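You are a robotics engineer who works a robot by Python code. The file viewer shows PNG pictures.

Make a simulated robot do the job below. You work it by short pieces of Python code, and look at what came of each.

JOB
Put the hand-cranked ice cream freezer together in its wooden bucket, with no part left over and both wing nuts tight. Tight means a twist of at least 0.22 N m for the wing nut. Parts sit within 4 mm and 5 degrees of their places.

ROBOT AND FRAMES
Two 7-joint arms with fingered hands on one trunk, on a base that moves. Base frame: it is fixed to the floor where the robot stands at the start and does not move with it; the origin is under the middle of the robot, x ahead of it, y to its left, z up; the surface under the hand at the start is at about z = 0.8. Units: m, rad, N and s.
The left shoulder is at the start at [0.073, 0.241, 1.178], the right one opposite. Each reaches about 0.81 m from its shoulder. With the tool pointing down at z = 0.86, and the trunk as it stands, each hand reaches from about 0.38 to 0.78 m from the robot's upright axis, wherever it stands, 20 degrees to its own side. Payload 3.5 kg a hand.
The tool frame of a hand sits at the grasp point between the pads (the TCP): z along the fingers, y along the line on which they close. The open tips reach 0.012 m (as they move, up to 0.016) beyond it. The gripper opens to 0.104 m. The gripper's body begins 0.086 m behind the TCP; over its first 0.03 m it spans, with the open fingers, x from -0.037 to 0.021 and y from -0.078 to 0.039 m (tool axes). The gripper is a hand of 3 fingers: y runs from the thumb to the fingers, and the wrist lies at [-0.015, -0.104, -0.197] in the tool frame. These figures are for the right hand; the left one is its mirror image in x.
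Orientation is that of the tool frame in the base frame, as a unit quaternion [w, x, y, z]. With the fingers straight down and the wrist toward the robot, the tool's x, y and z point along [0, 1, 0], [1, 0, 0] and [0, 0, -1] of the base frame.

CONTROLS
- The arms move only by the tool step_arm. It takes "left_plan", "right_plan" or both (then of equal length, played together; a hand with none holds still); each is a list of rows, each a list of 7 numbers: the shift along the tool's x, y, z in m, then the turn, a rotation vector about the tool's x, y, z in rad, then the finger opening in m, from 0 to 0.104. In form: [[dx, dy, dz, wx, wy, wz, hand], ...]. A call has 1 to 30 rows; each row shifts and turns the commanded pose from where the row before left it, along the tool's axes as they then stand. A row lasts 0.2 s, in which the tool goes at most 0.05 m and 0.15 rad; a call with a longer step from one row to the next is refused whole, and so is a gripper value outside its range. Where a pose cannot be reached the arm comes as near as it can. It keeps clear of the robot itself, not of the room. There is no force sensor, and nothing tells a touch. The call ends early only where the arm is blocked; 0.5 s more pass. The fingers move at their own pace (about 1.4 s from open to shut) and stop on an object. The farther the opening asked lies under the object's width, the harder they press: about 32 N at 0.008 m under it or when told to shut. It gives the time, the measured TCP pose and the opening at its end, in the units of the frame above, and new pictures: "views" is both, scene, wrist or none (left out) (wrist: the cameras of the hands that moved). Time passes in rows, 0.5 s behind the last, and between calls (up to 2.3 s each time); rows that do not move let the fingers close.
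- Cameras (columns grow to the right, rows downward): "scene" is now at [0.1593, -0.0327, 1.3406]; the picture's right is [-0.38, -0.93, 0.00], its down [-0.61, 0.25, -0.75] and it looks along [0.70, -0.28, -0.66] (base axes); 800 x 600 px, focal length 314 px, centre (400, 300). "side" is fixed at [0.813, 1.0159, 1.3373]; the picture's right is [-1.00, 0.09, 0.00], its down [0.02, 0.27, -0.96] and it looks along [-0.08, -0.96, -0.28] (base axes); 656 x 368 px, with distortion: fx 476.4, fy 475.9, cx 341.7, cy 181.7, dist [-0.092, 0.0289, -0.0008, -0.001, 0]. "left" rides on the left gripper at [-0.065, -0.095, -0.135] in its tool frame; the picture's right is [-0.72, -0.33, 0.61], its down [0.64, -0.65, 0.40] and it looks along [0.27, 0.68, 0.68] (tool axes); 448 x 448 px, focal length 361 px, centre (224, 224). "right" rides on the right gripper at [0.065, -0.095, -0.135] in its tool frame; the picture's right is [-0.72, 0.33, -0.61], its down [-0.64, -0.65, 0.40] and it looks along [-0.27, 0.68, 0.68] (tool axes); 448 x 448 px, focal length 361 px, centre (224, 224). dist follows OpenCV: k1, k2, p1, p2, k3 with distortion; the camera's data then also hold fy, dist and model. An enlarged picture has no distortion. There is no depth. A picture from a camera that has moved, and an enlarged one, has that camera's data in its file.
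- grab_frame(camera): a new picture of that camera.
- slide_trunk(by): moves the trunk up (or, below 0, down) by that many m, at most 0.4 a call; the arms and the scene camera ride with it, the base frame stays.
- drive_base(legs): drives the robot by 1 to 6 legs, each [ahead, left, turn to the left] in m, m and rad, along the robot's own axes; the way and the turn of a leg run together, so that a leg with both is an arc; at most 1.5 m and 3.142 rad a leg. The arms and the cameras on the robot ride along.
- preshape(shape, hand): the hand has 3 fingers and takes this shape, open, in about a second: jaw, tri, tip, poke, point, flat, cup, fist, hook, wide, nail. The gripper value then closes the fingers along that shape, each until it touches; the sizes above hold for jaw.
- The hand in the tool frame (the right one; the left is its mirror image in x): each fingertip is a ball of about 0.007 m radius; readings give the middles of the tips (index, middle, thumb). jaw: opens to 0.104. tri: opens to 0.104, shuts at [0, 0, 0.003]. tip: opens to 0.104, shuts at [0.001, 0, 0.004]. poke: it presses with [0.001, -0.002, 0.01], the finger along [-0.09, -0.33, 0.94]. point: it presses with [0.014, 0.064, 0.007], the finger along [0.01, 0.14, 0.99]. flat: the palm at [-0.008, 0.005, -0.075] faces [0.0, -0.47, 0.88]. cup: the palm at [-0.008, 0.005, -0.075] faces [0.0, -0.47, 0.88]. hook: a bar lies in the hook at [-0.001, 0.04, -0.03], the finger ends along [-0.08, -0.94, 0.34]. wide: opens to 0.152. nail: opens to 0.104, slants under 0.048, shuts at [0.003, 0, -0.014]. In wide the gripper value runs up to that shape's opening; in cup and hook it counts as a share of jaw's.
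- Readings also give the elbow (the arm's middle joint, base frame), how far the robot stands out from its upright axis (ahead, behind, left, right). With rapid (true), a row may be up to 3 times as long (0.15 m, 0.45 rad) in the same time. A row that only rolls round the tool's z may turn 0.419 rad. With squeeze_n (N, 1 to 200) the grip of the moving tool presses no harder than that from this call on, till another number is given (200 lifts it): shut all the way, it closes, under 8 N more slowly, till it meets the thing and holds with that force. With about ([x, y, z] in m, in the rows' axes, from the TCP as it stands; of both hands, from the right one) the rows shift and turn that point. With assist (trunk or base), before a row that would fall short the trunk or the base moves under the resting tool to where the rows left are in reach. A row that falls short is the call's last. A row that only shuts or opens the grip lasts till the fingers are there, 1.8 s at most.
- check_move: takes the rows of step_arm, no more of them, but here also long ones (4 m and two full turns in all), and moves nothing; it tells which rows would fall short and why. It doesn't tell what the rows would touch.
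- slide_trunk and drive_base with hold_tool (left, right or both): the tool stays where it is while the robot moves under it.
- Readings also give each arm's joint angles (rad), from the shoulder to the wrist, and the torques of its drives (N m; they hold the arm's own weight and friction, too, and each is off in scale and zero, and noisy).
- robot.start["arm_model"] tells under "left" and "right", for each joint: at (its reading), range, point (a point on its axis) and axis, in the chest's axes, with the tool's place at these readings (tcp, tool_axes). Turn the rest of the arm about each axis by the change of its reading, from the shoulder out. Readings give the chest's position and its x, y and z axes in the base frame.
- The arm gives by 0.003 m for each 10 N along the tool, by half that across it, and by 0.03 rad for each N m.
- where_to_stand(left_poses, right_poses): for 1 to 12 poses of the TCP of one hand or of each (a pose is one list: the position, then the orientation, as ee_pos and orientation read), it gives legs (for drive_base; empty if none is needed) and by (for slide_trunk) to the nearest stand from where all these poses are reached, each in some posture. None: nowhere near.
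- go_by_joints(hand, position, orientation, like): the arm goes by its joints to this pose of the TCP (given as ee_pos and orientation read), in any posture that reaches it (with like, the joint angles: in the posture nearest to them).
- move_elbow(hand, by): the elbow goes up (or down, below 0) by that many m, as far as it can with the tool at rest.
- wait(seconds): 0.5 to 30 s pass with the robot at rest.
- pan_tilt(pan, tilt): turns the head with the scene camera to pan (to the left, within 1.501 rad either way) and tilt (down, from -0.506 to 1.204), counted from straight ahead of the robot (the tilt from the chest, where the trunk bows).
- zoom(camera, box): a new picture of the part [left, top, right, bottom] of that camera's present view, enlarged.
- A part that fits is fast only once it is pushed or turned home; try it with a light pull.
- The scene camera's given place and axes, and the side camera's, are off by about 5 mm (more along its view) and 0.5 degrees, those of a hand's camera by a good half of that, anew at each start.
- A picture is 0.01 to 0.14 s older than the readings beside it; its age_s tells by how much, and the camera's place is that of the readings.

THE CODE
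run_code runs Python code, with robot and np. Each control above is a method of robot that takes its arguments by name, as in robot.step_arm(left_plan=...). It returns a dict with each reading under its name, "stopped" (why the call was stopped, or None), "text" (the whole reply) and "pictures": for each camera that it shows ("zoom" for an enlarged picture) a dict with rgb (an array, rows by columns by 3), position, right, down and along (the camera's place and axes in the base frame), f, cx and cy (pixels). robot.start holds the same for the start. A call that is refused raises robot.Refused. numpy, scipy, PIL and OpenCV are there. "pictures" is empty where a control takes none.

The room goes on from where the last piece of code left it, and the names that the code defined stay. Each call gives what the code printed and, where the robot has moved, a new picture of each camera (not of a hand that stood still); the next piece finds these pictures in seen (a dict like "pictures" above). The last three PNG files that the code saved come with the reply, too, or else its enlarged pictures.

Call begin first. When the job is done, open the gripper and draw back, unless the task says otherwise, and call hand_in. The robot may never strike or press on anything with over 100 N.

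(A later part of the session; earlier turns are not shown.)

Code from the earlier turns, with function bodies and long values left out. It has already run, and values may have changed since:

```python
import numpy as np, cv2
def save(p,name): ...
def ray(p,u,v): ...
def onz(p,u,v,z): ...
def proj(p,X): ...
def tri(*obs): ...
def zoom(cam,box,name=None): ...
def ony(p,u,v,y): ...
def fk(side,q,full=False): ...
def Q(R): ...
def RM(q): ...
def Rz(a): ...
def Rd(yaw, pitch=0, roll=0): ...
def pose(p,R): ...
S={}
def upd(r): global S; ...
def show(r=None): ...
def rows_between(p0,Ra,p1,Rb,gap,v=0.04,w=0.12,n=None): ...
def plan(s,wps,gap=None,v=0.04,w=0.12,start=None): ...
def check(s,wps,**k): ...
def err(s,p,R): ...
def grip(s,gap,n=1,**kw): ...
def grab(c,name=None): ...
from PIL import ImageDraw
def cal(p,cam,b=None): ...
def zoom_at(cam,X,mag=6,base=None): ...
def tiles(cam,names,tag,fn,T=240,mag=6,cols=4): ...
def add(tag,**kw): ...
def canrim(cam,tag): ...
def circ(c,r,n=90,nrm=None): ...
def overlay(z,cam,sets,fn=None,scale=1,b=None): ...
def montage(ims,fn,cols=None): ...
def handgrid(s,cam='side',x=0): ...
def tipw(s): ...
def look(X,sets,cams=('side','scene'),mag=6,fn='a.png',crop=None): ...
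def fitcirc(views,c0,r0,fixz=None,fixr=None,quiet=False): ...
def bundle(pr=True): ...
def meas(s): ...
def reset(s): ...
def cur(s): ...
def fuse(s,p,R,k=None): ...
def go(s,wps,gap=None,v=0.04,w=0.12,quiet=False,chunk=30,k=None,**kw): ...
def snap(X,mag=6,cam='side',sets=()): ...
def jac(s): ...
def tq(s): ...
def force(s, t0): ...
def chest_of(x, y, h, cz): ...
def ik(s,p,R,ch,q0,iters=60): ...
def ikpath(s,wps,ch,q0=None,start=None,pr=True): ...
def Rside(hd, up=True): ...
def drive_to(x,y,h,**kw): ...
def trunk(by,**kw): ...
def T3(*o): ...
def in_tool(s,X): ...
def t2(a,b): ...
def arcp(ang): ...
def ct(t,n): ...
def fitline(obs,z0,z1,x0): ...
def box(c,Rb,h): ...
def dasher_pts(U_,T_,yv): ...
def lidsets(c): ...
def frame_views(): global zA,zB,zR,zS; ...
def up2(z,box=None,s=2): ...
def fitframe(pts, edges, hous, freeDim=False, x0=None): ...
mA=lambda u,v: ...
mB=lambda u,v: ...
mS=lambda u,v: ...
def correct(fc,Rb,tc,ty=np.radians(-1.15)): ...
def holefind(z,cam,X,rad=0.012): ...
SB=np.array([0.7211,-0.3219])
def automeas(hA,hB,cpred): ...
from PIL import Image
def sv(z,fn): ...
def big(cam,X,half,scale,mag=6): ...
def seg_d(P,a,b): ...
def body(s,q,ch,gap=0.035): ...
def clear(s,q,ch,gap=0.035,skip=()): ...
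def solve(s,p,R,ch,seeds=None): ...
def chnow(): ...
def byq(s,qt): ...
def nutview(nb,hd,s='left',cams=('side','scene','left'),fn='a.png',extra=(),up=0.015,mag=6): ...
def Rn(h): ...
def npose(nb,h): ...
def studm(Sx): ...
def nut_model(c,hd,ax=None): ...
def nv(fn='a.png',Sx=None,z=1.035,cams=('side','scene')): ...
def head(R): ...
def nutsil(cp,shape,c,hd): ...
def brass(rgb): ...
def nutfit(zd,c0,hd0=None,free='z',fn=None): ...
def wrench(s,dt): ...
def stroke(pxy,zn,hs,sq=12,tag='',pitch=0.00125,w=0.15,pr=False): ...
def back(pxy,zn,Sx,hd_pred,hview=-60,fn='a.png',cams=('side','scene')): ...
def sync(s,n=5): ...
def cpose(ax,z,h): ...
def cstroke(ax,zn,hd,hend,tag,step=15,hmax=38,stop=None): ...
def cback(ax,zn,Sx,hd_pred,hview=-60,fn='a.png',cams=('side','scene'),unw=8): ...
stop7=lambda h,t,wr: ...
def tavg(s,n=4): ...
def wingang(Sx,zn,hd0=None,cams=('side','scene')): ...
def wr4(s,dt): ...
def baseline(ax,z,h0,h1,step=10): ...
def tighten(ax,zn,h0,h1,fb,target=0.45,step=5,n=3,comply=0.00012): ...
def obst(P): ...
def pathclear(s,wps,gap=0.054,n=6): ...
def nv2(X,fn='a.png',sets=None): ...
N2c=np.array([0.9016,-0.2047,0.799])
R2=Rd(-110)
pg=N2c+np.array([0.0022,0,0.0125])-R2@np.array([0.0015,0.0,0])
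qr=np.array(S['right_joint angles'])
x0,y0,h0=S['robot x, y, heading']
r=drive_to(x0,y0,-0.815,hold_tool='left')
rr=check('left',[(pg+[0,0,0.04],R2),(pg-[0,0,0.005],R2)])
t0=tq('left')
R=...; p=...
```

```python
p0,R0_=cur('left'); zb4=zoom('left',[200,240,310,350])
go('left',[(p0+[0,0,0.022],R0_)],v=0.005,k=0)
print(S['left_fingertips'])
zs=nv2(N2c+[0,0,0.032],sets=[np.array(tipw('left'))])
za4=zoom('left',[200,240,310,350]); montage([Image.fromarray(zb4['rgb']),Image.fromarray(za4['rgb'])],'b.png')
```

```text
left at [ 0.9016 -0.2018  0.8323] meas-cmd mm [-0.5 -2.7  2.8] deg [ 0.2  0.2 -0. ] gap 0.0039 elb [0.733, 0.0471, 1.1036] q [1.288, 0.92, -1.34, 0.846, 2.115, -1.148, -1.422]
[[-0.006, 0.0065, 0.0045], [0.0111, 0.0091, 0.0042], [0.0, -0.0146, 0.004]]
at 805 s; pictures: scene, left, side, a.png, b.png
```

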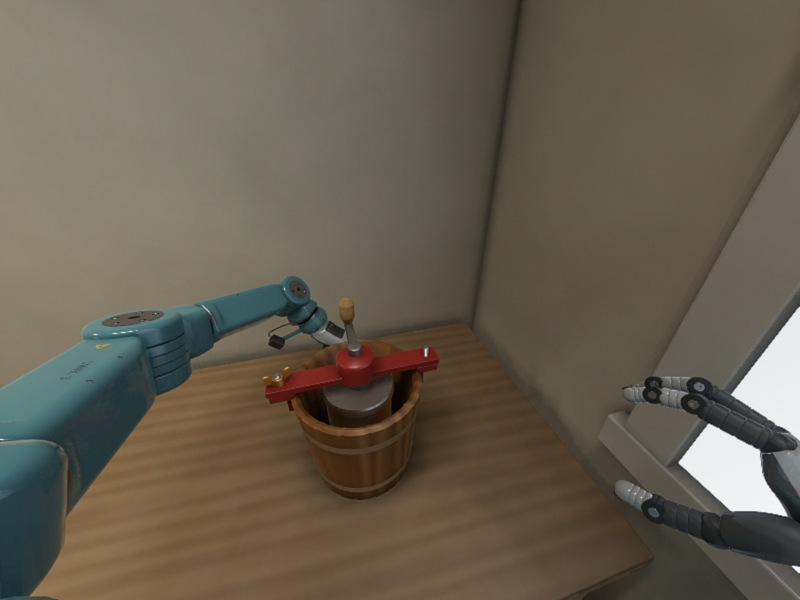

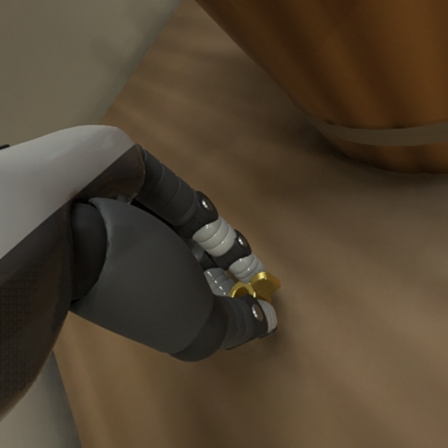

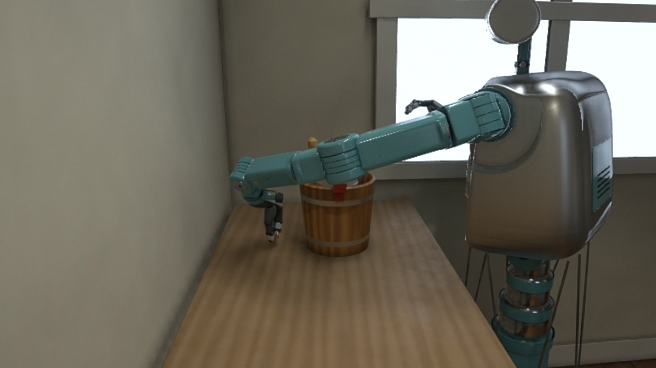

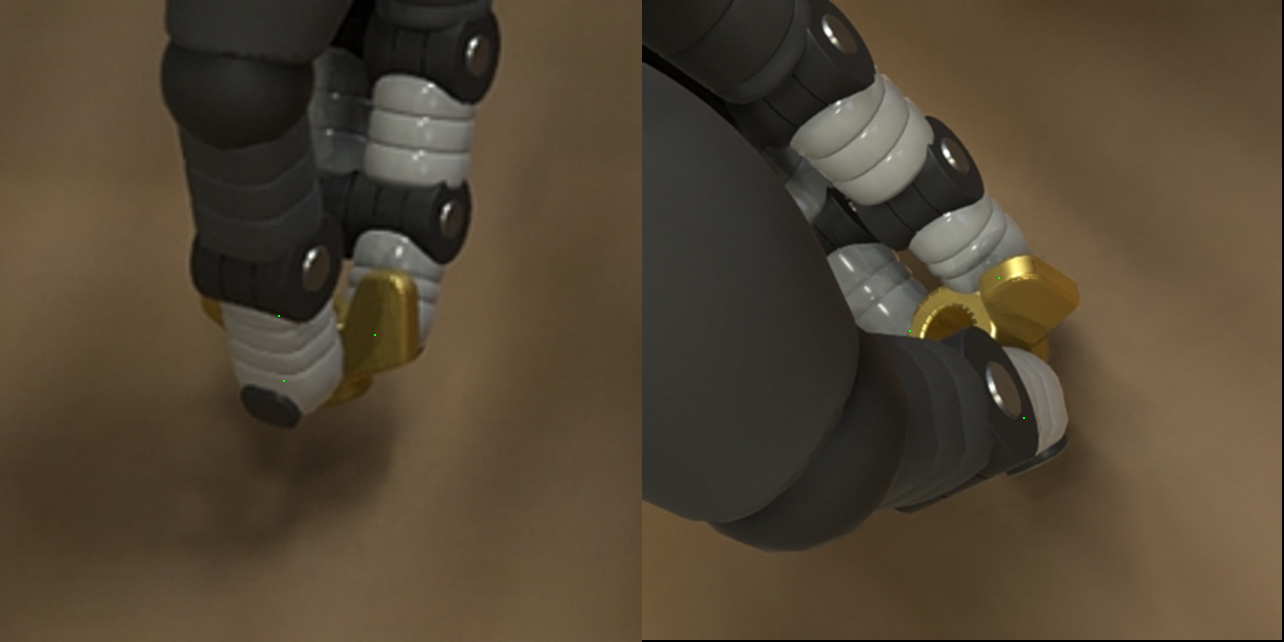

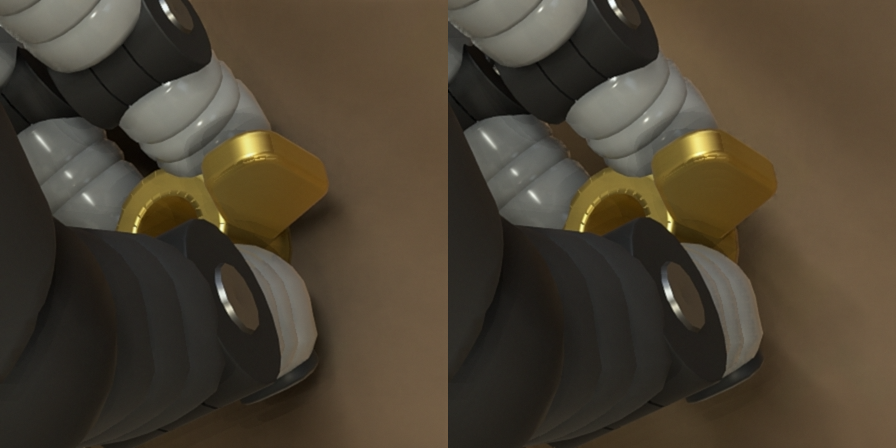

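```python
p,R=cur('left'); Rgrasp=R.copy(); hd_g=head(R); print(hd_g,R[:,2])
wps=[(np.array([0.905,-0.13,0.90]),R),(np.array([0.895,-0.03,1.0]),R),(np.array([0.86,0.0,1.10]),Rn(-95))]
pathclear('left',wps,gap=0.01)
go('left',wps,v=0.02)
qr=np.array(S['right_joint angles'])
for st_ in [(0.216,-0.084,-0.814,1.25),(0.216,-0.1,-0.68,1.25),(0.216,-0.11,-0.6,1.25),(0.216,-0.11,-0.68,1.28)]:
    ch=chest_of(*st_); print(st_,'right',clear('right',qr,ch,0.07))
    q,e,el=solve('left',np.array([*SB,1.031]),Rd(-70),ch,seeds=[[1.7,0.6,-1.5,1.8,1.4,-1.0,0.2]]); q0=q
    for hs in ((-70,-110,-135,-155),(-30,0,20,35,48)):
        q=q0
        for h in hs:
            q,e,el=ik(s='left',p=np.array([*SB,1.031]),R=Rd(h),ch=ch,q0=q); print('   ',h,round(e,4),np.round(q,2),np.round(el,2),clear('left',q,ch,0.03,skip=[('bar','fing'),('bar','thumb')])[0])
```

```text
-109.99999999999999 [ 0.  0. -1.]
[ 0.905 -0.13   0.9  ] ikerr 0.0 elb [0.727 0.12  1.14 ] [(0.043, 'bucket', 'knuck'), (0.043, 'bucket', 'knuck'), (0.043, 'bucket', 'knuck')]
[ 0.895 -0.03   1.   ] ikerr 0.0 elb [0.697 0.192 1.178] [(0.051, 'bucket', 'knuck'), (0.059, 'bucket', 'knuck'), (0.061, 'bucket', 'fing')]
[0.86 0.   1.1 ] ikerr 0.0 elb [0.661 0.239 1.196] [(0.09, 'wallB', 'wrist'), (0.095, 'wallB', 'fore'), (0.1, 'wallB', 'wrist')]
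left at [ 0.8599 -0.0001  1.0999] meas-cmd mm [-0.7 -0.3 -0.6] deg [-0.1  0.   0.2] gap 0.0038 elb [0.6624, 0.2395, 1.1983] q [1.599, 1.662, -1.084, 1.504, 2.087, -1.555, -0.899]
(0.216, -0.084, -0.814, 1.25) right [(0.071, 'wallR', 'fore'), (0.075, 'wallR', 'fore')]
    -70 0.0002 [ 1.61  0.97 -1.57  1.94  1.14 -1.01  0.68] [0.73 0.06 1.24] (0.046, 'housing', 'thumb')
    -110 0.0001 [ 1.59  0.93 -1.53  1.65  1.8  -0.97 -0.48] [0.73 0.05 1.23] (0.046, 'housing', 'thumb')
    -135 0.0002 [ 1.56  0.81 -1.46  1.39  2.04 -1.23 -1.05] [0.73 0.01 1.23] (0.049, 'crank', 'cam')
    -155 0.0 [ 1.56  0.67 -1.45  1.17  2.11 -1.48 -1.42] [ 0.72 -0.03  1.23] (0.039, 'crank', 'cam')
    -30 0.0002 [ 1.61  0.8  -1.57  1.99  0.87 -1.5   1.51] [0.73 0.01 1.24] (0.049, 'bucket', 'fing')
    0 0.0 [ 1.6   0.62 -1.54  1.85  0.92 -1.85  1.96] [ 0.72 -0.05  1.23] (0.046, 'bucket', 'fing')
    20 0.0 [ 1.6   0.5  -1.54  1.69  1.02 -2.01  2.23] [ 0.71 -0.08  1.23] (0.046, 'bucket', 'fing')
    35 0.0001 [ 1.71  0.43 -1.69  1.54  1.22 -2.    2.47] [ 0.7  -0.1   1.26] (0.046, 'bucket', 'fing')
    48 0.0 [ 1.74  0.36 -1.75  1.41  1.37 -2.01  2.64] [ 0.69 -0.12  1.26] (0.043, 'housing', 'fing')
(0.216, -0.1, -0.68, 1.25) right [(0.029, 'wallR', 'fore'), (0.038, 'wallR', 'fore')]
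    -70 0.0 [ 1.62  0.8  -1.57  1.84  1.17 -0.99  0.61] [0.71 0.06 1.24] (0.046, 'housing', 'thumb')
    -110 0.0001 [ 1.58  0.75 -1.5   1.53  1.82 -1.01 -0.55] [0.71 0.04 1.23] (0.046, 'housing', 'thumb')
    -135 0.0002 [ 1.55  0.61 -1.43  1.26  2.03 -1.29 -1.11] [0.71 0.   1.22] (0.049, 'crank', 'cam')
    -155 0.0 [ 1.57  0.46 -1.43  1.    2.08 -1.55 -1.49] [ 0.7  -0.04  1.22] (0.039, 'crank', 'cam')
    -30 0.0 [ 1.62  0.65 -1.58  1.9   0.88 -1.46  1.46] [0.71 0.01 1.24] (0.049, 'bucket', 'fing')
    0 0.0 [ 1.61  0.47 -1.56  1.76  0.91 -1.8   1.9 ] [ 0.7  -0.04  1.23] (0.046, 'bucket', 'fing')
    20 0.0002 [ 1.58  0.35 -1.52  1.59  0.96 -1.99  2.15] [ 0.69 -0.07  1.22] (0.046, 'bucket', 'fing')
    35 0.0 [ 1.66  0.27 -1.62  1.44  1.14 -2.01  2.37] [ 0.68 -0.09  1.24] (0.046, 'bucket', 'fing')
    48 0.0 [ 1.71  0.2  -1.71  1.29  1.3  -2.01  2.54] [ 0.66 -0.11  1.26] (0.043, 'housing', 'fing')
(0.216, -0.11, -0.6, 1.25) right [(0.007, 'wallR', 'fore'), (0.019, 'wallR', 'fore')]
    -70 0.0 [ 1.62  0.71 -1.57  1.78  1.2  -0.98  0.56] [0.7  0.06 1.24] (0.046, 'housing', 'thumb')
    -110 0.0001 [ 1.57  0.64 -1.48  1.46  1.83 -1.04 -0.6 ] [0.7  0.04 1.22] (0.046, 'housing', 'thumb')
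    -135 0.0002 [ 1.55  0.49 -1.42  1.16  2.02 -1.33 -1.16] [ 0.69 -0.    1.22] (0.049, 'crank', 'cam')
    -155 0.0001 [ 1.57  0.33 -1.42  0.88  2.07 -1.6  -1.55] [ 0.68 -0.05  1.22] (0.039, 'crank', 'cam')
    -30 0.0 [ 1.63  0.56 -1.58  1.85  0.89 -1.43  1.42] [0.7  0.02 1.24] (0.049, 'bucket', 'fing')
    0 0.0001 [ 1.61  0.38 -1.57  1.7   0.9  -1.77  1.86] [ 0.69 -0.04  1.23] (0.046, 'bucket', 'fing')
    20 0.0002 [ 1.59  0.26 -1.53  1.54  0.95 -1.95  2.11] [ 0.67 -0.07  1.23] (0.046, 'bucket', 'fing')
    35 0.0 [ 1.64  0.18 -1.59  1.38  1.08 -2.01  2.31] [ 0.66 -0.09  1.24] (0.046, 'bucket', 'fing')
    48 0.0 [ 1.69  0.11 -1.68  1.22  1.25 -2.01  2.48] [ 0.65 -0.11  1.25] (0.043, 'housing', 'fing')
(0.216, -0.11, -0.68, 1.28) right [(0.021, 'wallR', 'fore'), (0.031, 'wallR', 'fore')]
    -70 0.0001 [ 1.54  0.81 -1.6   1.82  1.13 -0.93  0.6 ] [0.71 0.06 1.25] (0.046, 'housing', 'thumb')
    -110 0.0 [ 1.52  0.75 -1.54  1.51  1.83 -0.95 -0.61] [0.7  0.04 1.25] (0.046, 'housing', 'thumb')
    -135 0.0002 [ 1.49  0.61 -1.47  1.22  2.04 -1.25 -1.18] [0.7  0.   1.24] (0.049, 'crank', 'cam')
    -155 0.0001 [ 1.51  0.46 -1.46  0.96  2.09 -1.52 -1.56] [ 0.69 -0.05  1.24] (0.039, 'crank', 'cam')
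    -30 0.0 [ 1.52  0.66 -1.58  1.89  0.81 -1.42  1.45] [0.7  0.01 1.25] (0.049, 'bucket', 'fing')
    0 0.0 [ 1.5   0.48 -1.55  1.75  0.83 -1.77  1.89] [ 0.69 -0.04  1.24] (0.046, 'bucket', 'fing')
    20 0.0002 [ 1.48  0.37 -1.51  1.58  0.88 -1.96  2.13] [ 0.68 -0.07  1.23] (0.046, 'bucket', 'fing')
    35 0.0 [ 1.53  0.29 -1.57  1.43  1.02 -2.01  2.35] [ 0.67 -0.09  1.24] (0.046, 'bucket', 'fing')
    48 0.0 [ 1.59  0.22 -1.65  1.28  1.19 -2.01  2.52] [ 0.66 -0.11  1.26] (0.043, 'housing', 'fing')
at 809 s; pictures: scene, left, side
```

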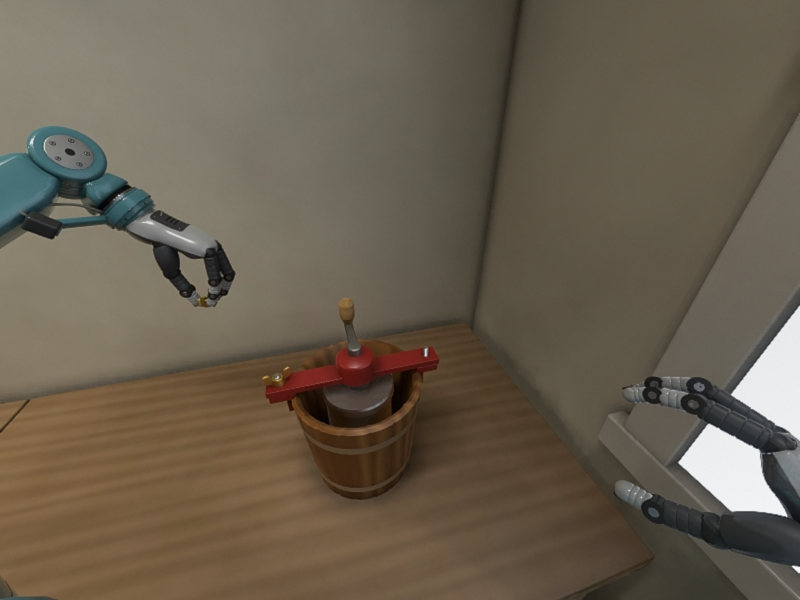

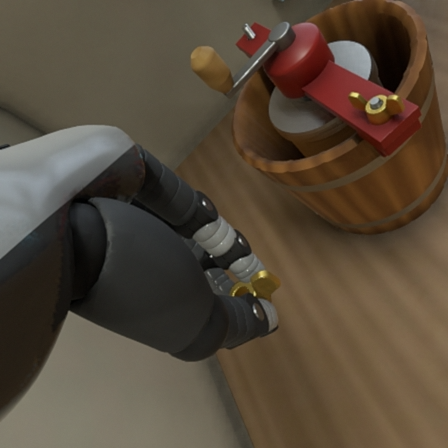

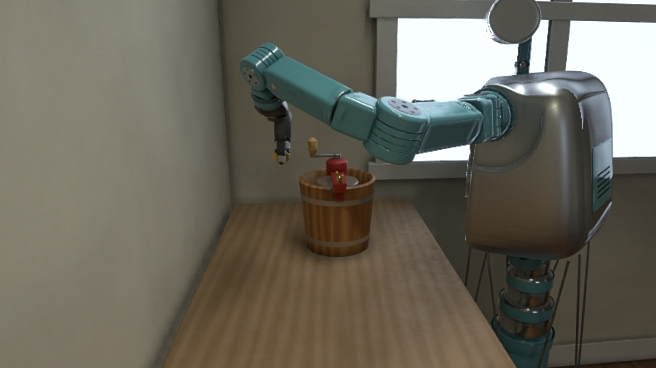

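```python
trunk(0.064,hold_tool='left'); print(S['chest position'],S['right_elbow'],S['right_ee_pos'],clear('right',S['right_joint angles'],chnow(),0.07))
sync('left',3)
wps=[(np.array([0.82,-0.03,1.13]),Rn(-45))]; pathclear('left',wps,gap=0.01)
go('left',wps,v=0.02,w=0.1); upd(robot.pan_tilt(pan=0.65,tilt=0.6))
p,R=cur('left'); X=p+R@np.array([0.001,-0.002,0.002])
zs={'side':big('side',X,80,4),'scene':big('scene',X,107,3)}
montage([Image.fromarray(z['rgb']) for z in zs.values()],'a.png')
```

```text
[0.2397, -0.1074, 1.2492] [-0.0122, -0.4939, 1.0443] [0.4619, -0.4142, 1.1677] [(0.057, 'wallR', 'fore'), (0.062, 'wallR', 'fore')]
sync [ 0.8593 -0.0013  1.1017] sd [0.2 1.  0.2]
[ 0.82 -0.03  1.13] ikerr 0.0001 elb [0.61  0.285 1.267] [(0.138, 'nutA', 'fing'), (0.138, 'nutA', 'fing'), (0.138, 'nutA', 'fing')]
left at [ 0.8201 -0.0298  1.1296] meas-cmd mm [ 0.4  0.9 -1.7] deg [-0.  -0.3 -0.2] gap 0.0046 elb [0.6081, 0.2882, 1.2683] q [1.468, 1.848, -1.138, 2.108, 1.534, -1.133, 0.34]
at 816 s; pictures: scene, right, left, side, a.png
```

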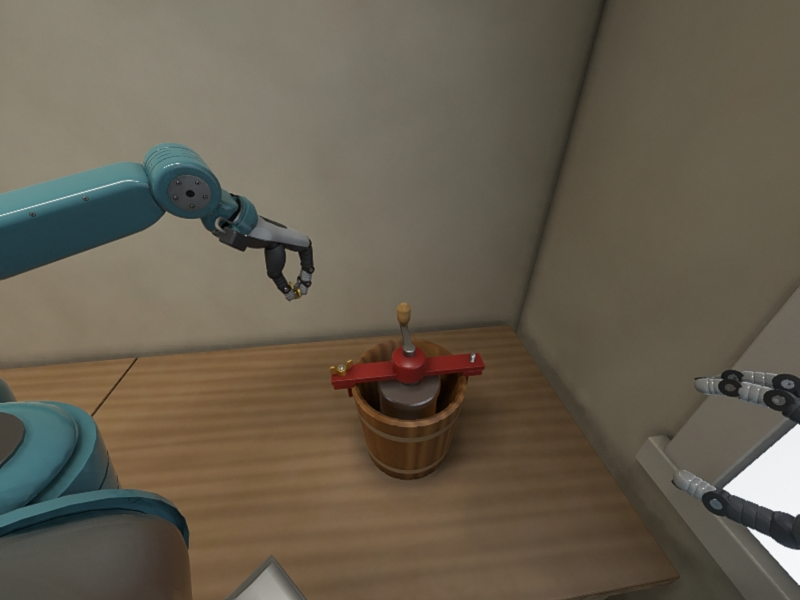

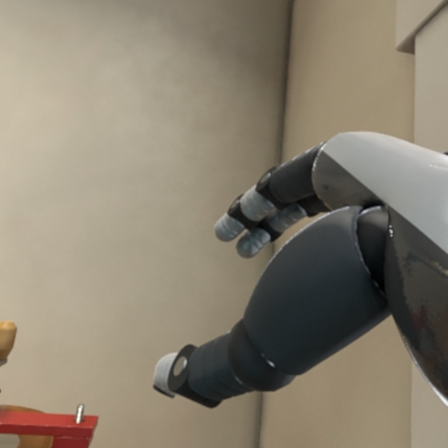

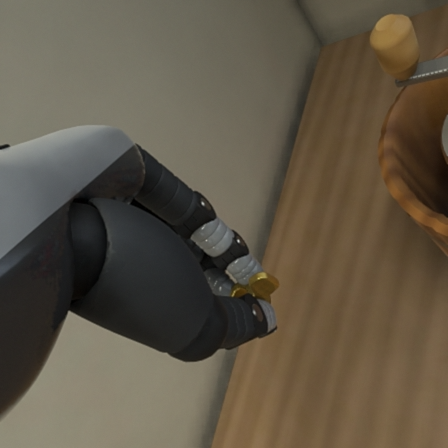

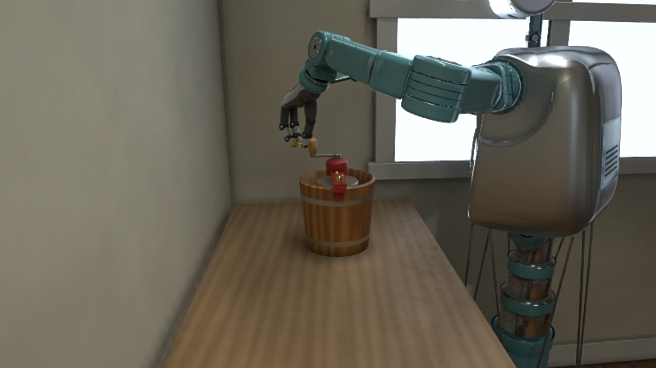

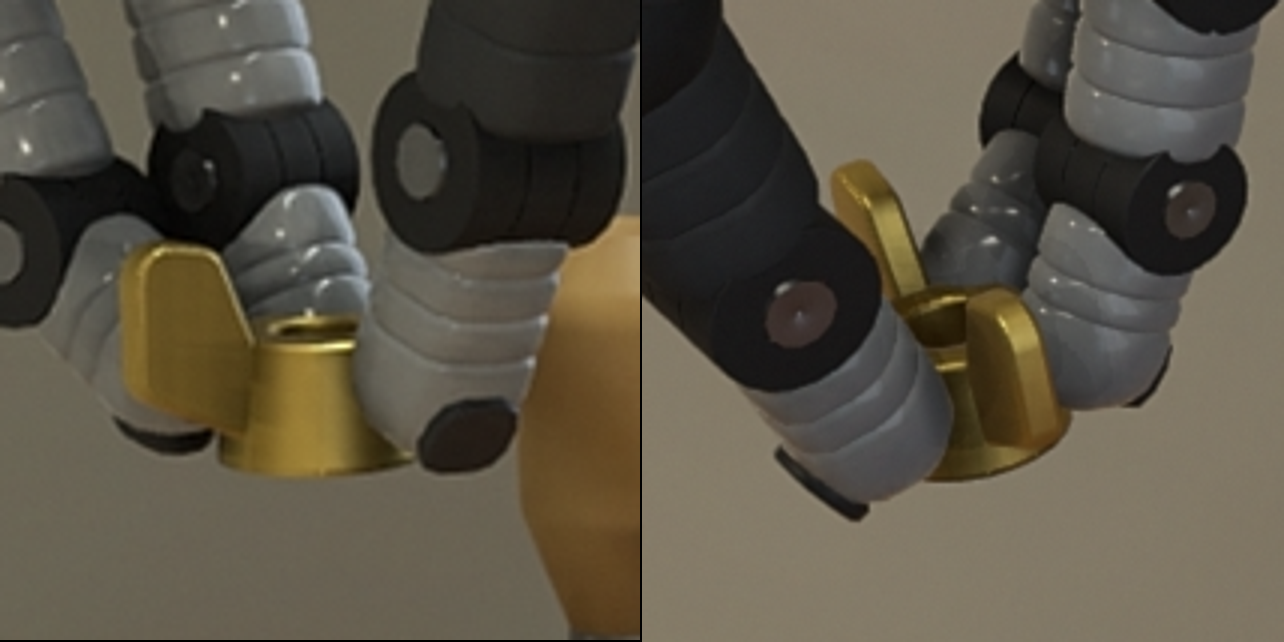

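```python
cs,cc=cal(zs['side'],'side'),cal(zs['scene'],'scene')
hub=tri((cs,311,329),(cc,305,322)); print(hub)
m=nut_model(hub[0]-[0,0,0.012],27)
montage([overlay(z,k,m) for k,z in zs.items()],'a.png')
pm,Rm=meas('left'); nb_t=cur('left')[1].T@(hub[0]-[0,0,0.012]-pm); print(nb_t)
XB=np.array([*SB,1.025])
zb={'scene':big('scene',XB,107,3)}; z=zoom_at('right',XB,mag=6); z['cam']='right'; zb['right']=z
montage([overlay(z,k,[studm(SB)]) for k,z in zb.items()],'b.png'); print(z['position'])
```

```text
(array([ 0.8203, -0.0259,  1.127 ]), [0.0, 0.0])
[ 0.0021 -0.0024  0.0134]
[ 0.2871 -0.3886  1.1718]
at 816 s; pictures: a.png, b.png
```

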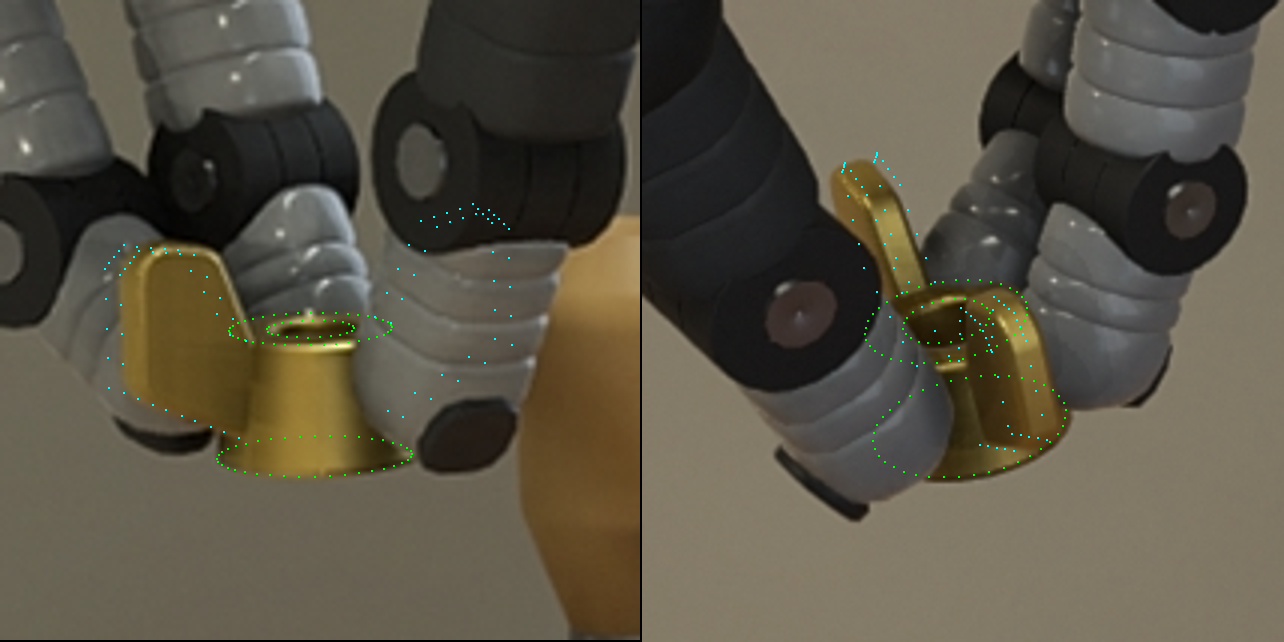

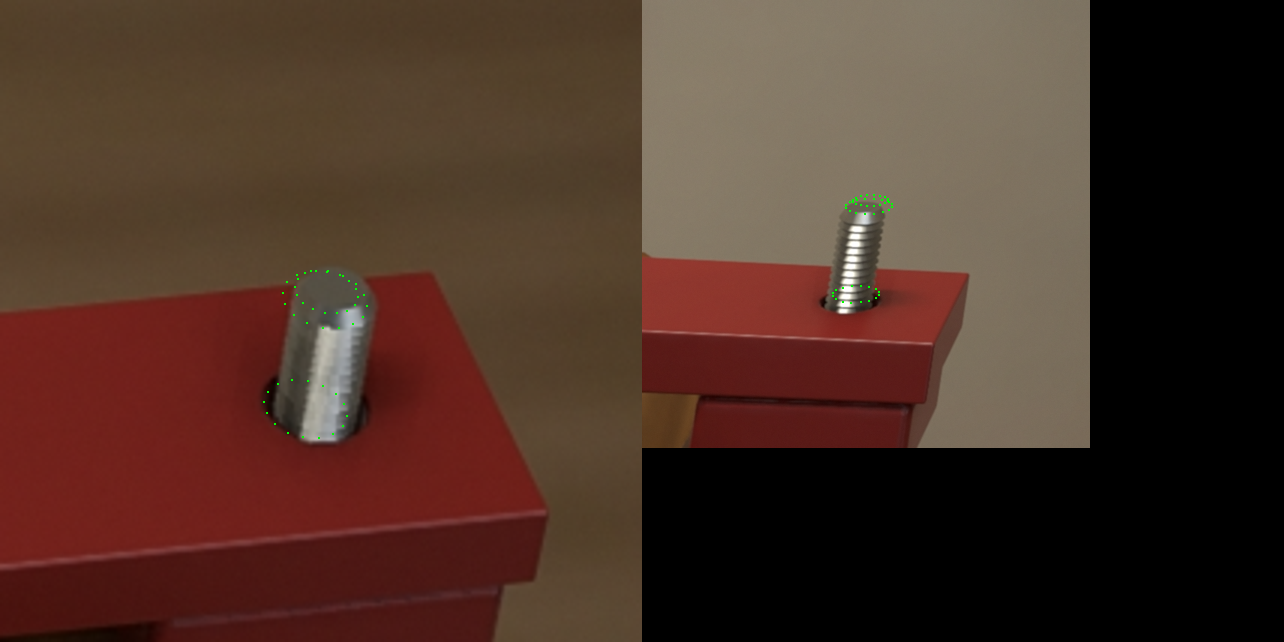

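```python
stB=tri((cal(zb['scene'],'scene'),332,290),(cal(zb['right'],'right'),865-642,206)); print(stB)
SBx=np.array([0.7208,-0.3222])
wps=[(np.array([0.72,-0.10,1.15]),Rn(-62)),(np.array([0.71,-0.30,1.14]),Rn(-62)),npose([*SBx,1.07],-62),npose([*SBx,1.039],-62)]
pathclear('left',wps,gap=0.01)
go('left',wps[:3],v=0.02); go('left',wps[3:],v=0.006)
def nvB(fn='a.png',z=1.035,sets=None,cams=('scene','right','left')):
    X=np.array([*SBx,z]); out={}
    if 'scene' in cams: out['scene']=big('scene',X,107,3)
    if 'right' in cams: out['right']=big('right',X,160,2)
    if 'left' in cams: zz=zoom_at('left',X,mag=3.5); zz['cam']='left'; out['left']=zz
    montage([overlay(v,k,sets or []) for k,v in out.items()],fn); return out
zs=nvB()
```

```text
(array([ 0.7206, -0.3217,  1.0289]), [0.0009, 0.0009])
[ 0.72 -0.1   1.15] ikerr 0.0 elb [0.637 0.262 1.265] [(0.1, 'crank', 'fing'), (0.101, 'crank', 'fing'), (0.106, 'crank', 'fing')]
[ 0.71 -0.3   1.14] ikerr 0.0 elb [0.731 0.054 1.237] [(0.063, 'crank', 'fing'), (0.066, 'crank', 'fing'), (0.071, 'crank', 'fing')]
[ 0.72  -0.325  1.083] ikerr 0.0002 elb [0.729 0.042 1.212] [(0.074, 'bar', 'fing'), (0.082, 'bar', 'thumb'), (0.084, 'bar', 'fing')]
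[ 0.72  -0.325  1.052] ikerr 0.0001 elb [0.727 0.046 1.199] [(0.043, 'bar', 'fing'), (0.049, 'bar', 'fing'), (0.051, 'bar', 'thumb')]
left at [ 0.7198 -0.325   1.0828] meas-cmd mm [-1.5  1.9 -3.1] deg [-0.1 -0.1 -0.2] gap 0.0051 elb [0.7284, 0.0463, 1.2157] q [1.447, 0.902, -1.197, 1.967, 1.079, -1.332, 0.761]
left at [ 0.7201 -0.3254  1.0523] meas-cmd mm [ 0.2 -0.4 -0.5] deg [ 0.   0.  -0.3] gap 0.0048 elb [0.7298, 0.0485, 1.2071] q [1.412, 0.908, -1.248, 1.963, 1.025, -1.267, 0.782]
at 823 s; pictures: scene, left, side, a.png
```

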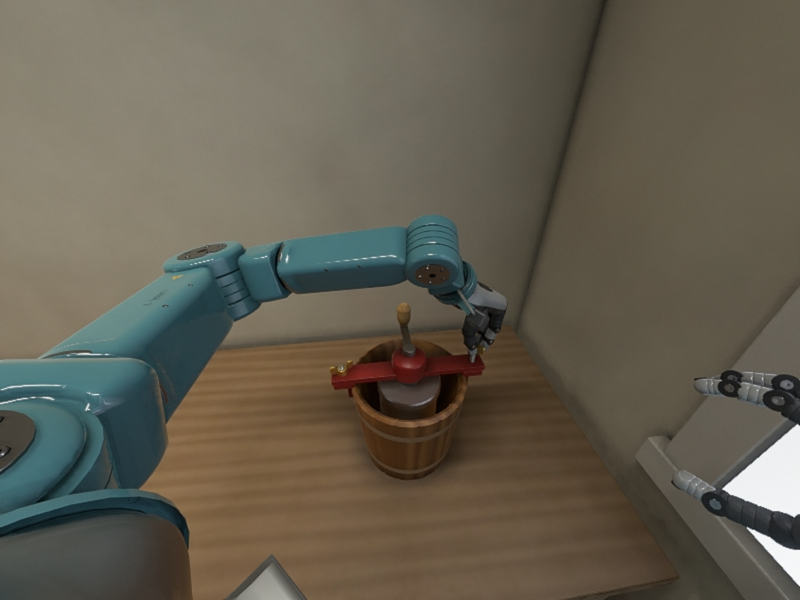

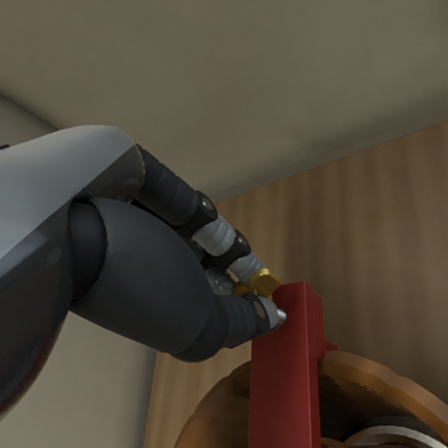

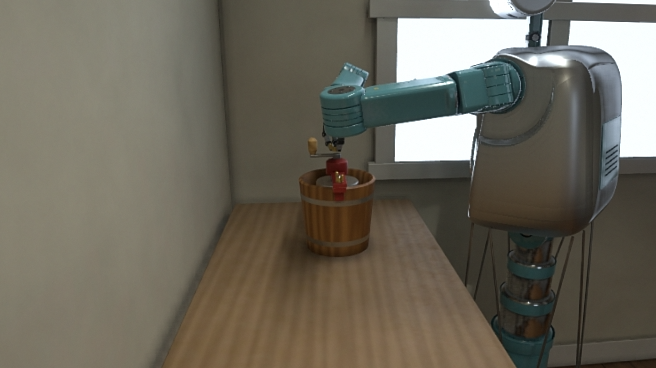

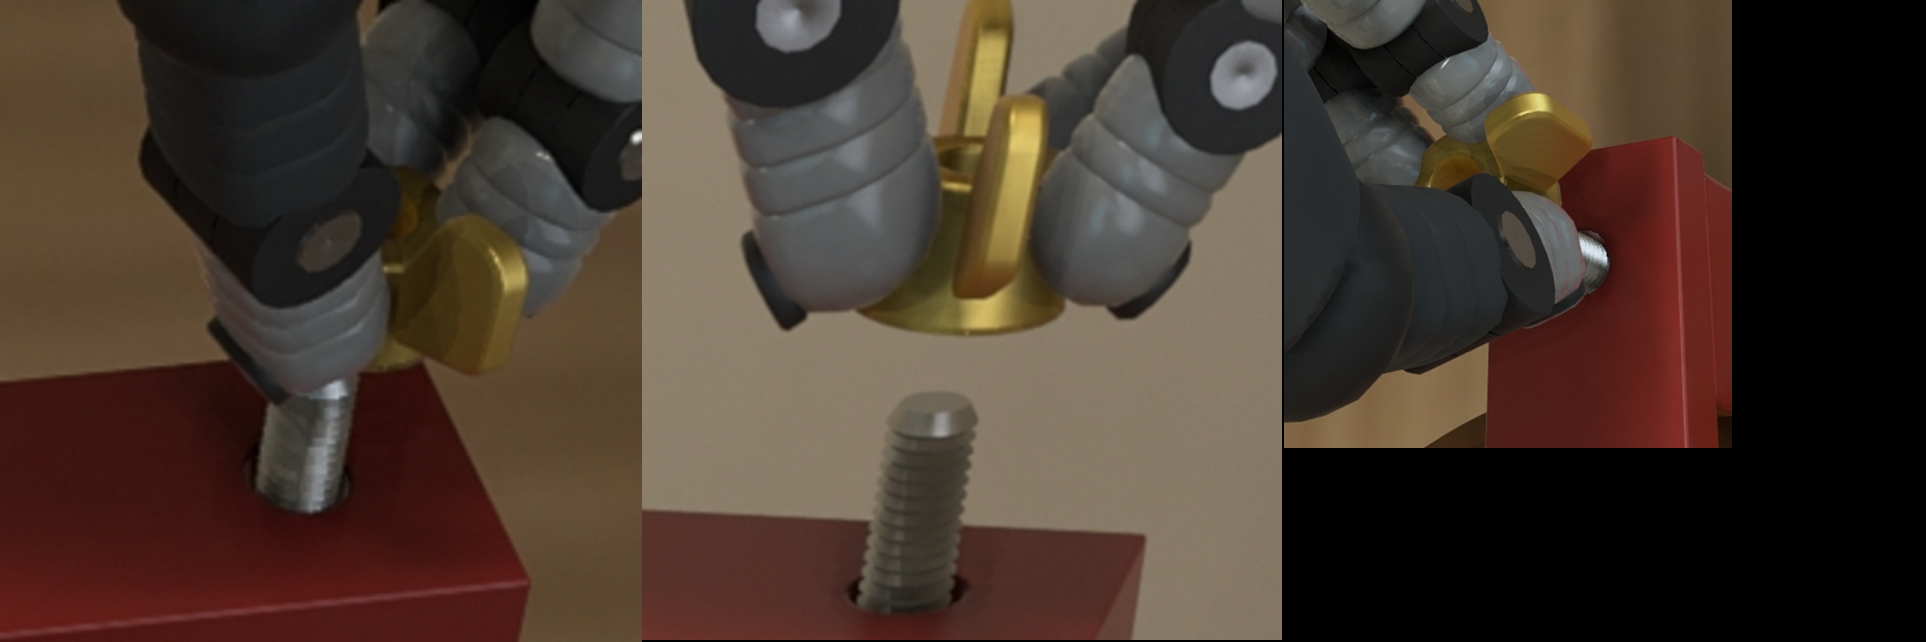

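```python
go('left',[npose([*SBx,1.036],-85)],v=0.006,w=0.08,k=0)
p,R=cur('left'); nb=p+R@nb_t
zs=nvB()
```

```text
left at [ 0.7189 -0.3248  1.0494] meas-cmd mm [-0.9  2.8 -0.9] deg [-0.   0.1  0. ] gap 0.0047 elb [0.7293, 0.0578, 1.201] q [1.386, 0.944, -1.216, 1.854, 1.314, -1.105, 0.223]
at 824 s; pictures: scene, left, side, a.png
```

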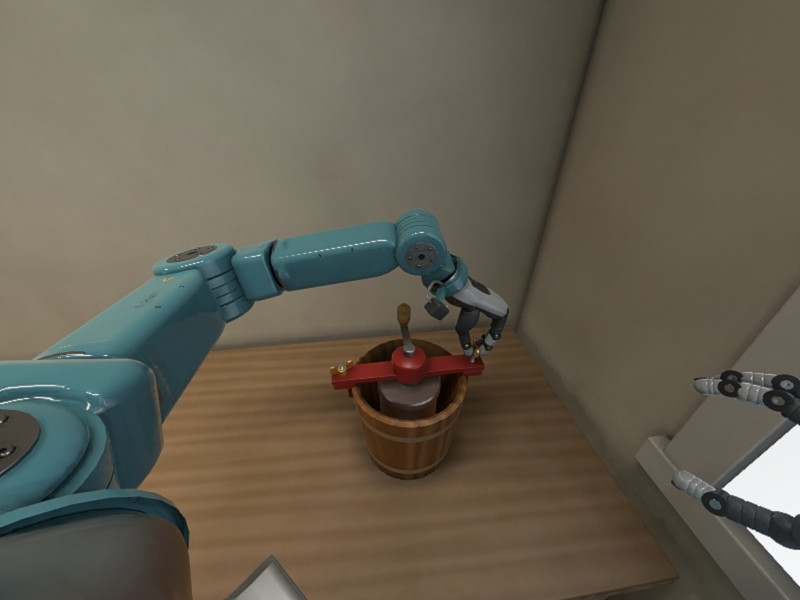

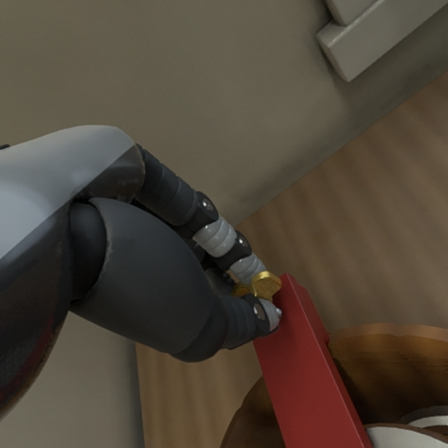

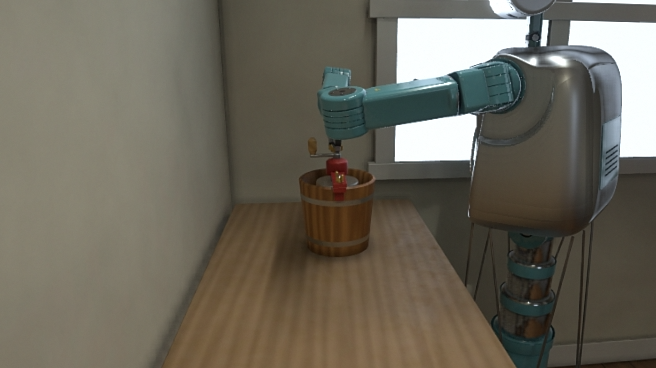

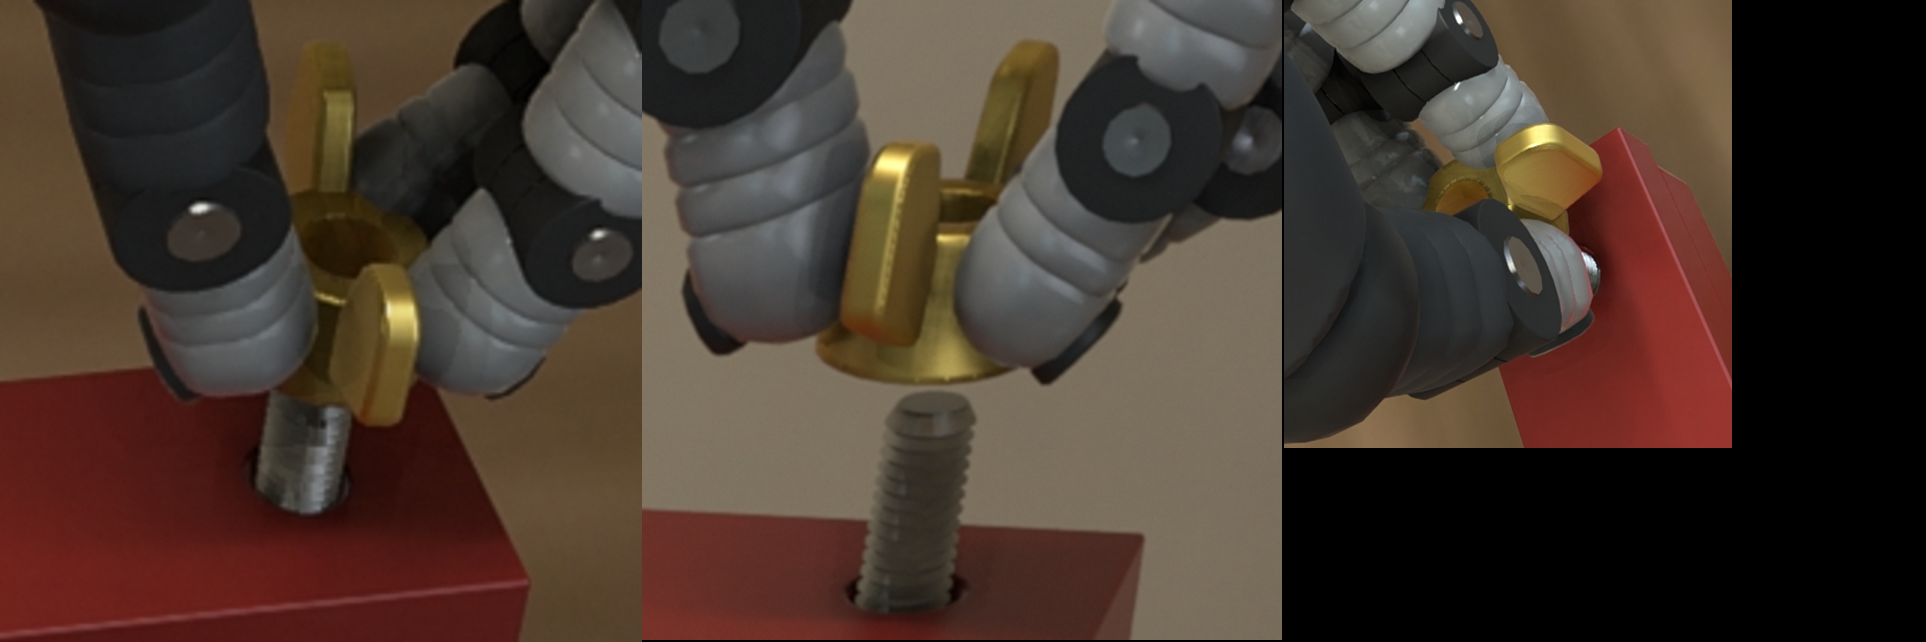

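```python
cc,cr=cal(zs['scene'],'scene'),cal(zs['right'],'right')
sb=tri((cc,300,478),(cr,264,592)); print(sb)
def shifted(cp,X,u,v):
    q=dict(cp); pu,pv=proj(cp,X); q['cx']+=u-pu; q['cy']+=v-pv; return q
Xb=np.array([*SBx,1.0132]); cc2=shifted(cc,Xb,300,478); cr2=shifted(cr,Xb,264,592)
print('stud top pred',proj(cc2,[*SBx,1.029]),proj(cr2,[*SBx,1.029]))
hub=tri((cc2,346,245),(cr2,303,207)); print(hub,np.round((hub[0][:2]-SBx)*1000,1))
def ov2(z,cp,sets):
    im=Image.fromarray(z['rgb'].astype(np.uint8)); d=ImageDraw.Draw(im); cols=[(0,255,0),(0,255,255),(255,0,255),(255,255,0)]
    for i,P in enumerate(sets):
        for u,v in proj(cp,np.array(P)): d.rectangle((u-1,v-1,u,v),fill=cols[i%4])
    return im
m=nut_model(hub[0]-[0,0,0.012],-9)+[studm(SBx)]
montage([ov2(zs['scene'],cc2,m),ov2(zs['right'],cr2,m),overlay(zs['left'],'left',m,scale=1.43)],'a.png')
```

```text
(array([ 0.7202, -0.3219,  1.0132]), [0.0012, 0.0012])
stud top pred [320.7575 361.2095] [292.7003 404.5604]
(array([ 0.7179, -0.3211,  1.0468]), [0.0002, 0.0002]) [-2.9  1.1]
at 824 s; pictures: a.png
```

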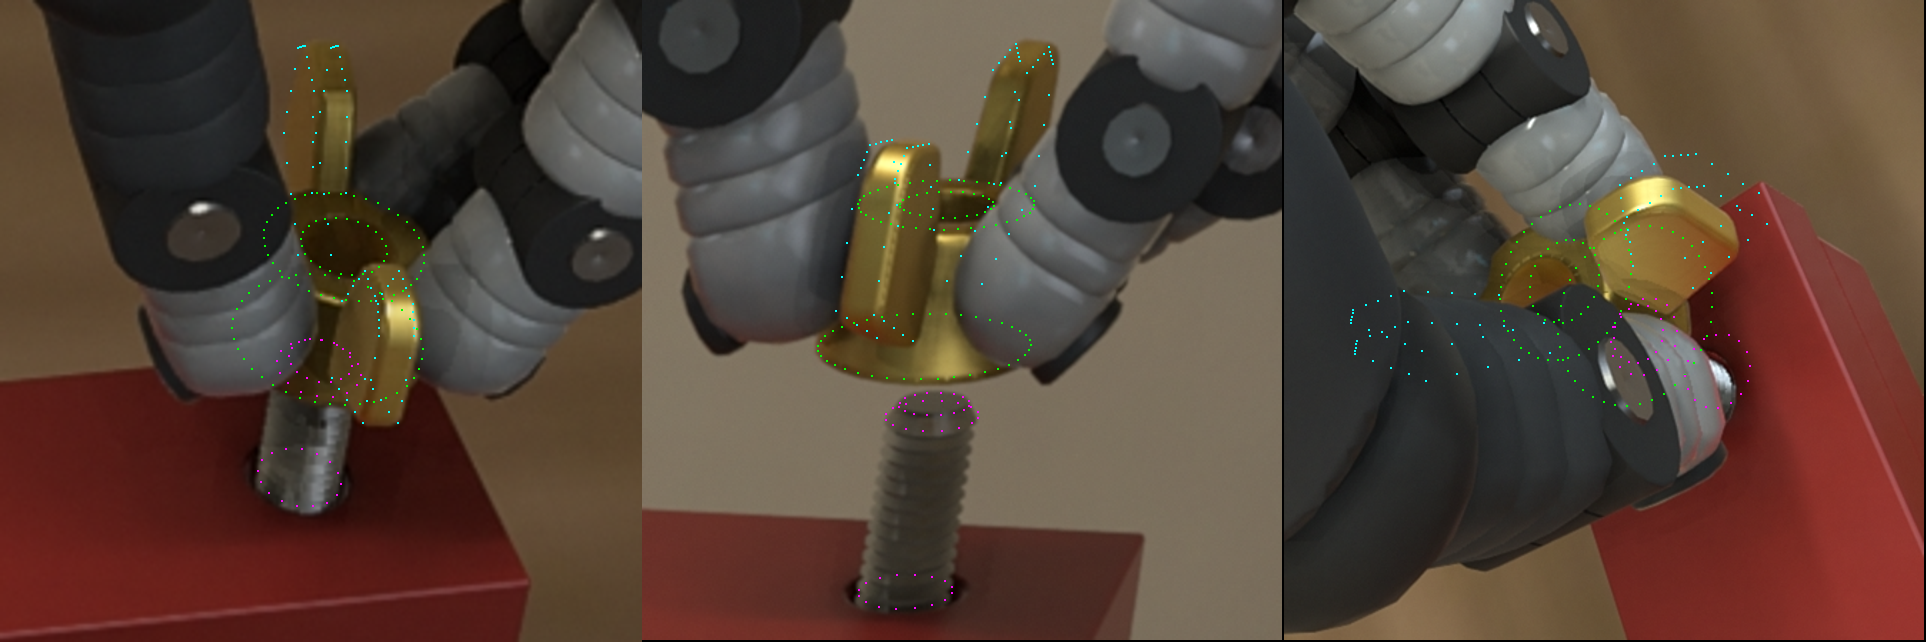

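```python
p,R=cur('left'); nb_prev=hub[0]-[0,0,0.012]; pm0=meas('left')[0]
go('left',[(p+[0.0024,-0.001,-0.002],R)],v=0.002,k=0)
print(np.round((meas('left')[0]-pm0)*1000,1))
zs0=zs; zs=nvB()
def tm(z0,z1,u,v,h=45,s=70):
    a=z0['rgb'].astype(np.float32); b=z1['rgb'].astype(np.float32); u=int(u);v=int(v)
    T=a[v-h:v+h,u-h:u+h]; l=max(0,u-h-s); t=max(0,v-h-s); r=cv2.matchTemplate(b[t:v+h+s,l:u+h+s],T,cv2.TM_CCOEFF_NORMED); _,mx,_,loc=cv2.minMaxLoc(r)
    return np.array([l+loc[0]+h-u,t+loc[1]+h-v]),round(mx,2)
def relmeas(zs):
    d1,m1=tm(zs0['scene'],zs['scene'],370,290,60); d2,m2=tm(zs0['right'],zs['right'],270,240,70)
    e1,m3=tm(zs0['scene'],zs['scene'],440,560,60,20); e2,m4=tm(zs0['right'],zs['right'],470,560,50,20)
    cc2=shifted(cal(zs['scene'],'scene'),Xb,300+e1[0],478+e1[1]); cr2=shifted(cal(zs['right'],'right'),Xb,264+e2[0],592+e2[1])
    hub=tri((cc2,346+d1[0],245+d1[1]),(cr2,303+d2[0],207+d2[1])); print(d1,d2,e1,e2,m1,m2,m3,m4,'hub',hub,np.round((hub[0][:2]-SBx)*1000,1))
    m=nut_model(hub[0]-[0,0,0.012],-9)+[studm(SBx)]
    montage([ov2(zs['scene'],cc2,m),ov2(zs['right'],cr2,m),overlay(zs['left'],'left',m,scale=1.43)],'a.png'); return hub[0]
hb=relmeas(zs)
```

```text
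left at [ 0.7213 -0.3258  1.0474] meas-cmd mm [-1.2  1.8 -2.1] deg [-0.   0.1  0. ] gap 0.0047 elb [0.7264, 0.0559, 1.2006] q [1.382, 0.939, -1.218, 1.843, 1.311, -1.1, 0.218]
[ 2.1 -2.  -3.2]
[5 9] [13 25] [0 0] [0 0] 0.99 0.99 0.99 1.0 hub (array([ 0.7191, -0.3224,  1.0444]), [0.0002, 0.0002]) [-1.7 -0.2]
at 825 s; pictures: scene, side, a.png
```

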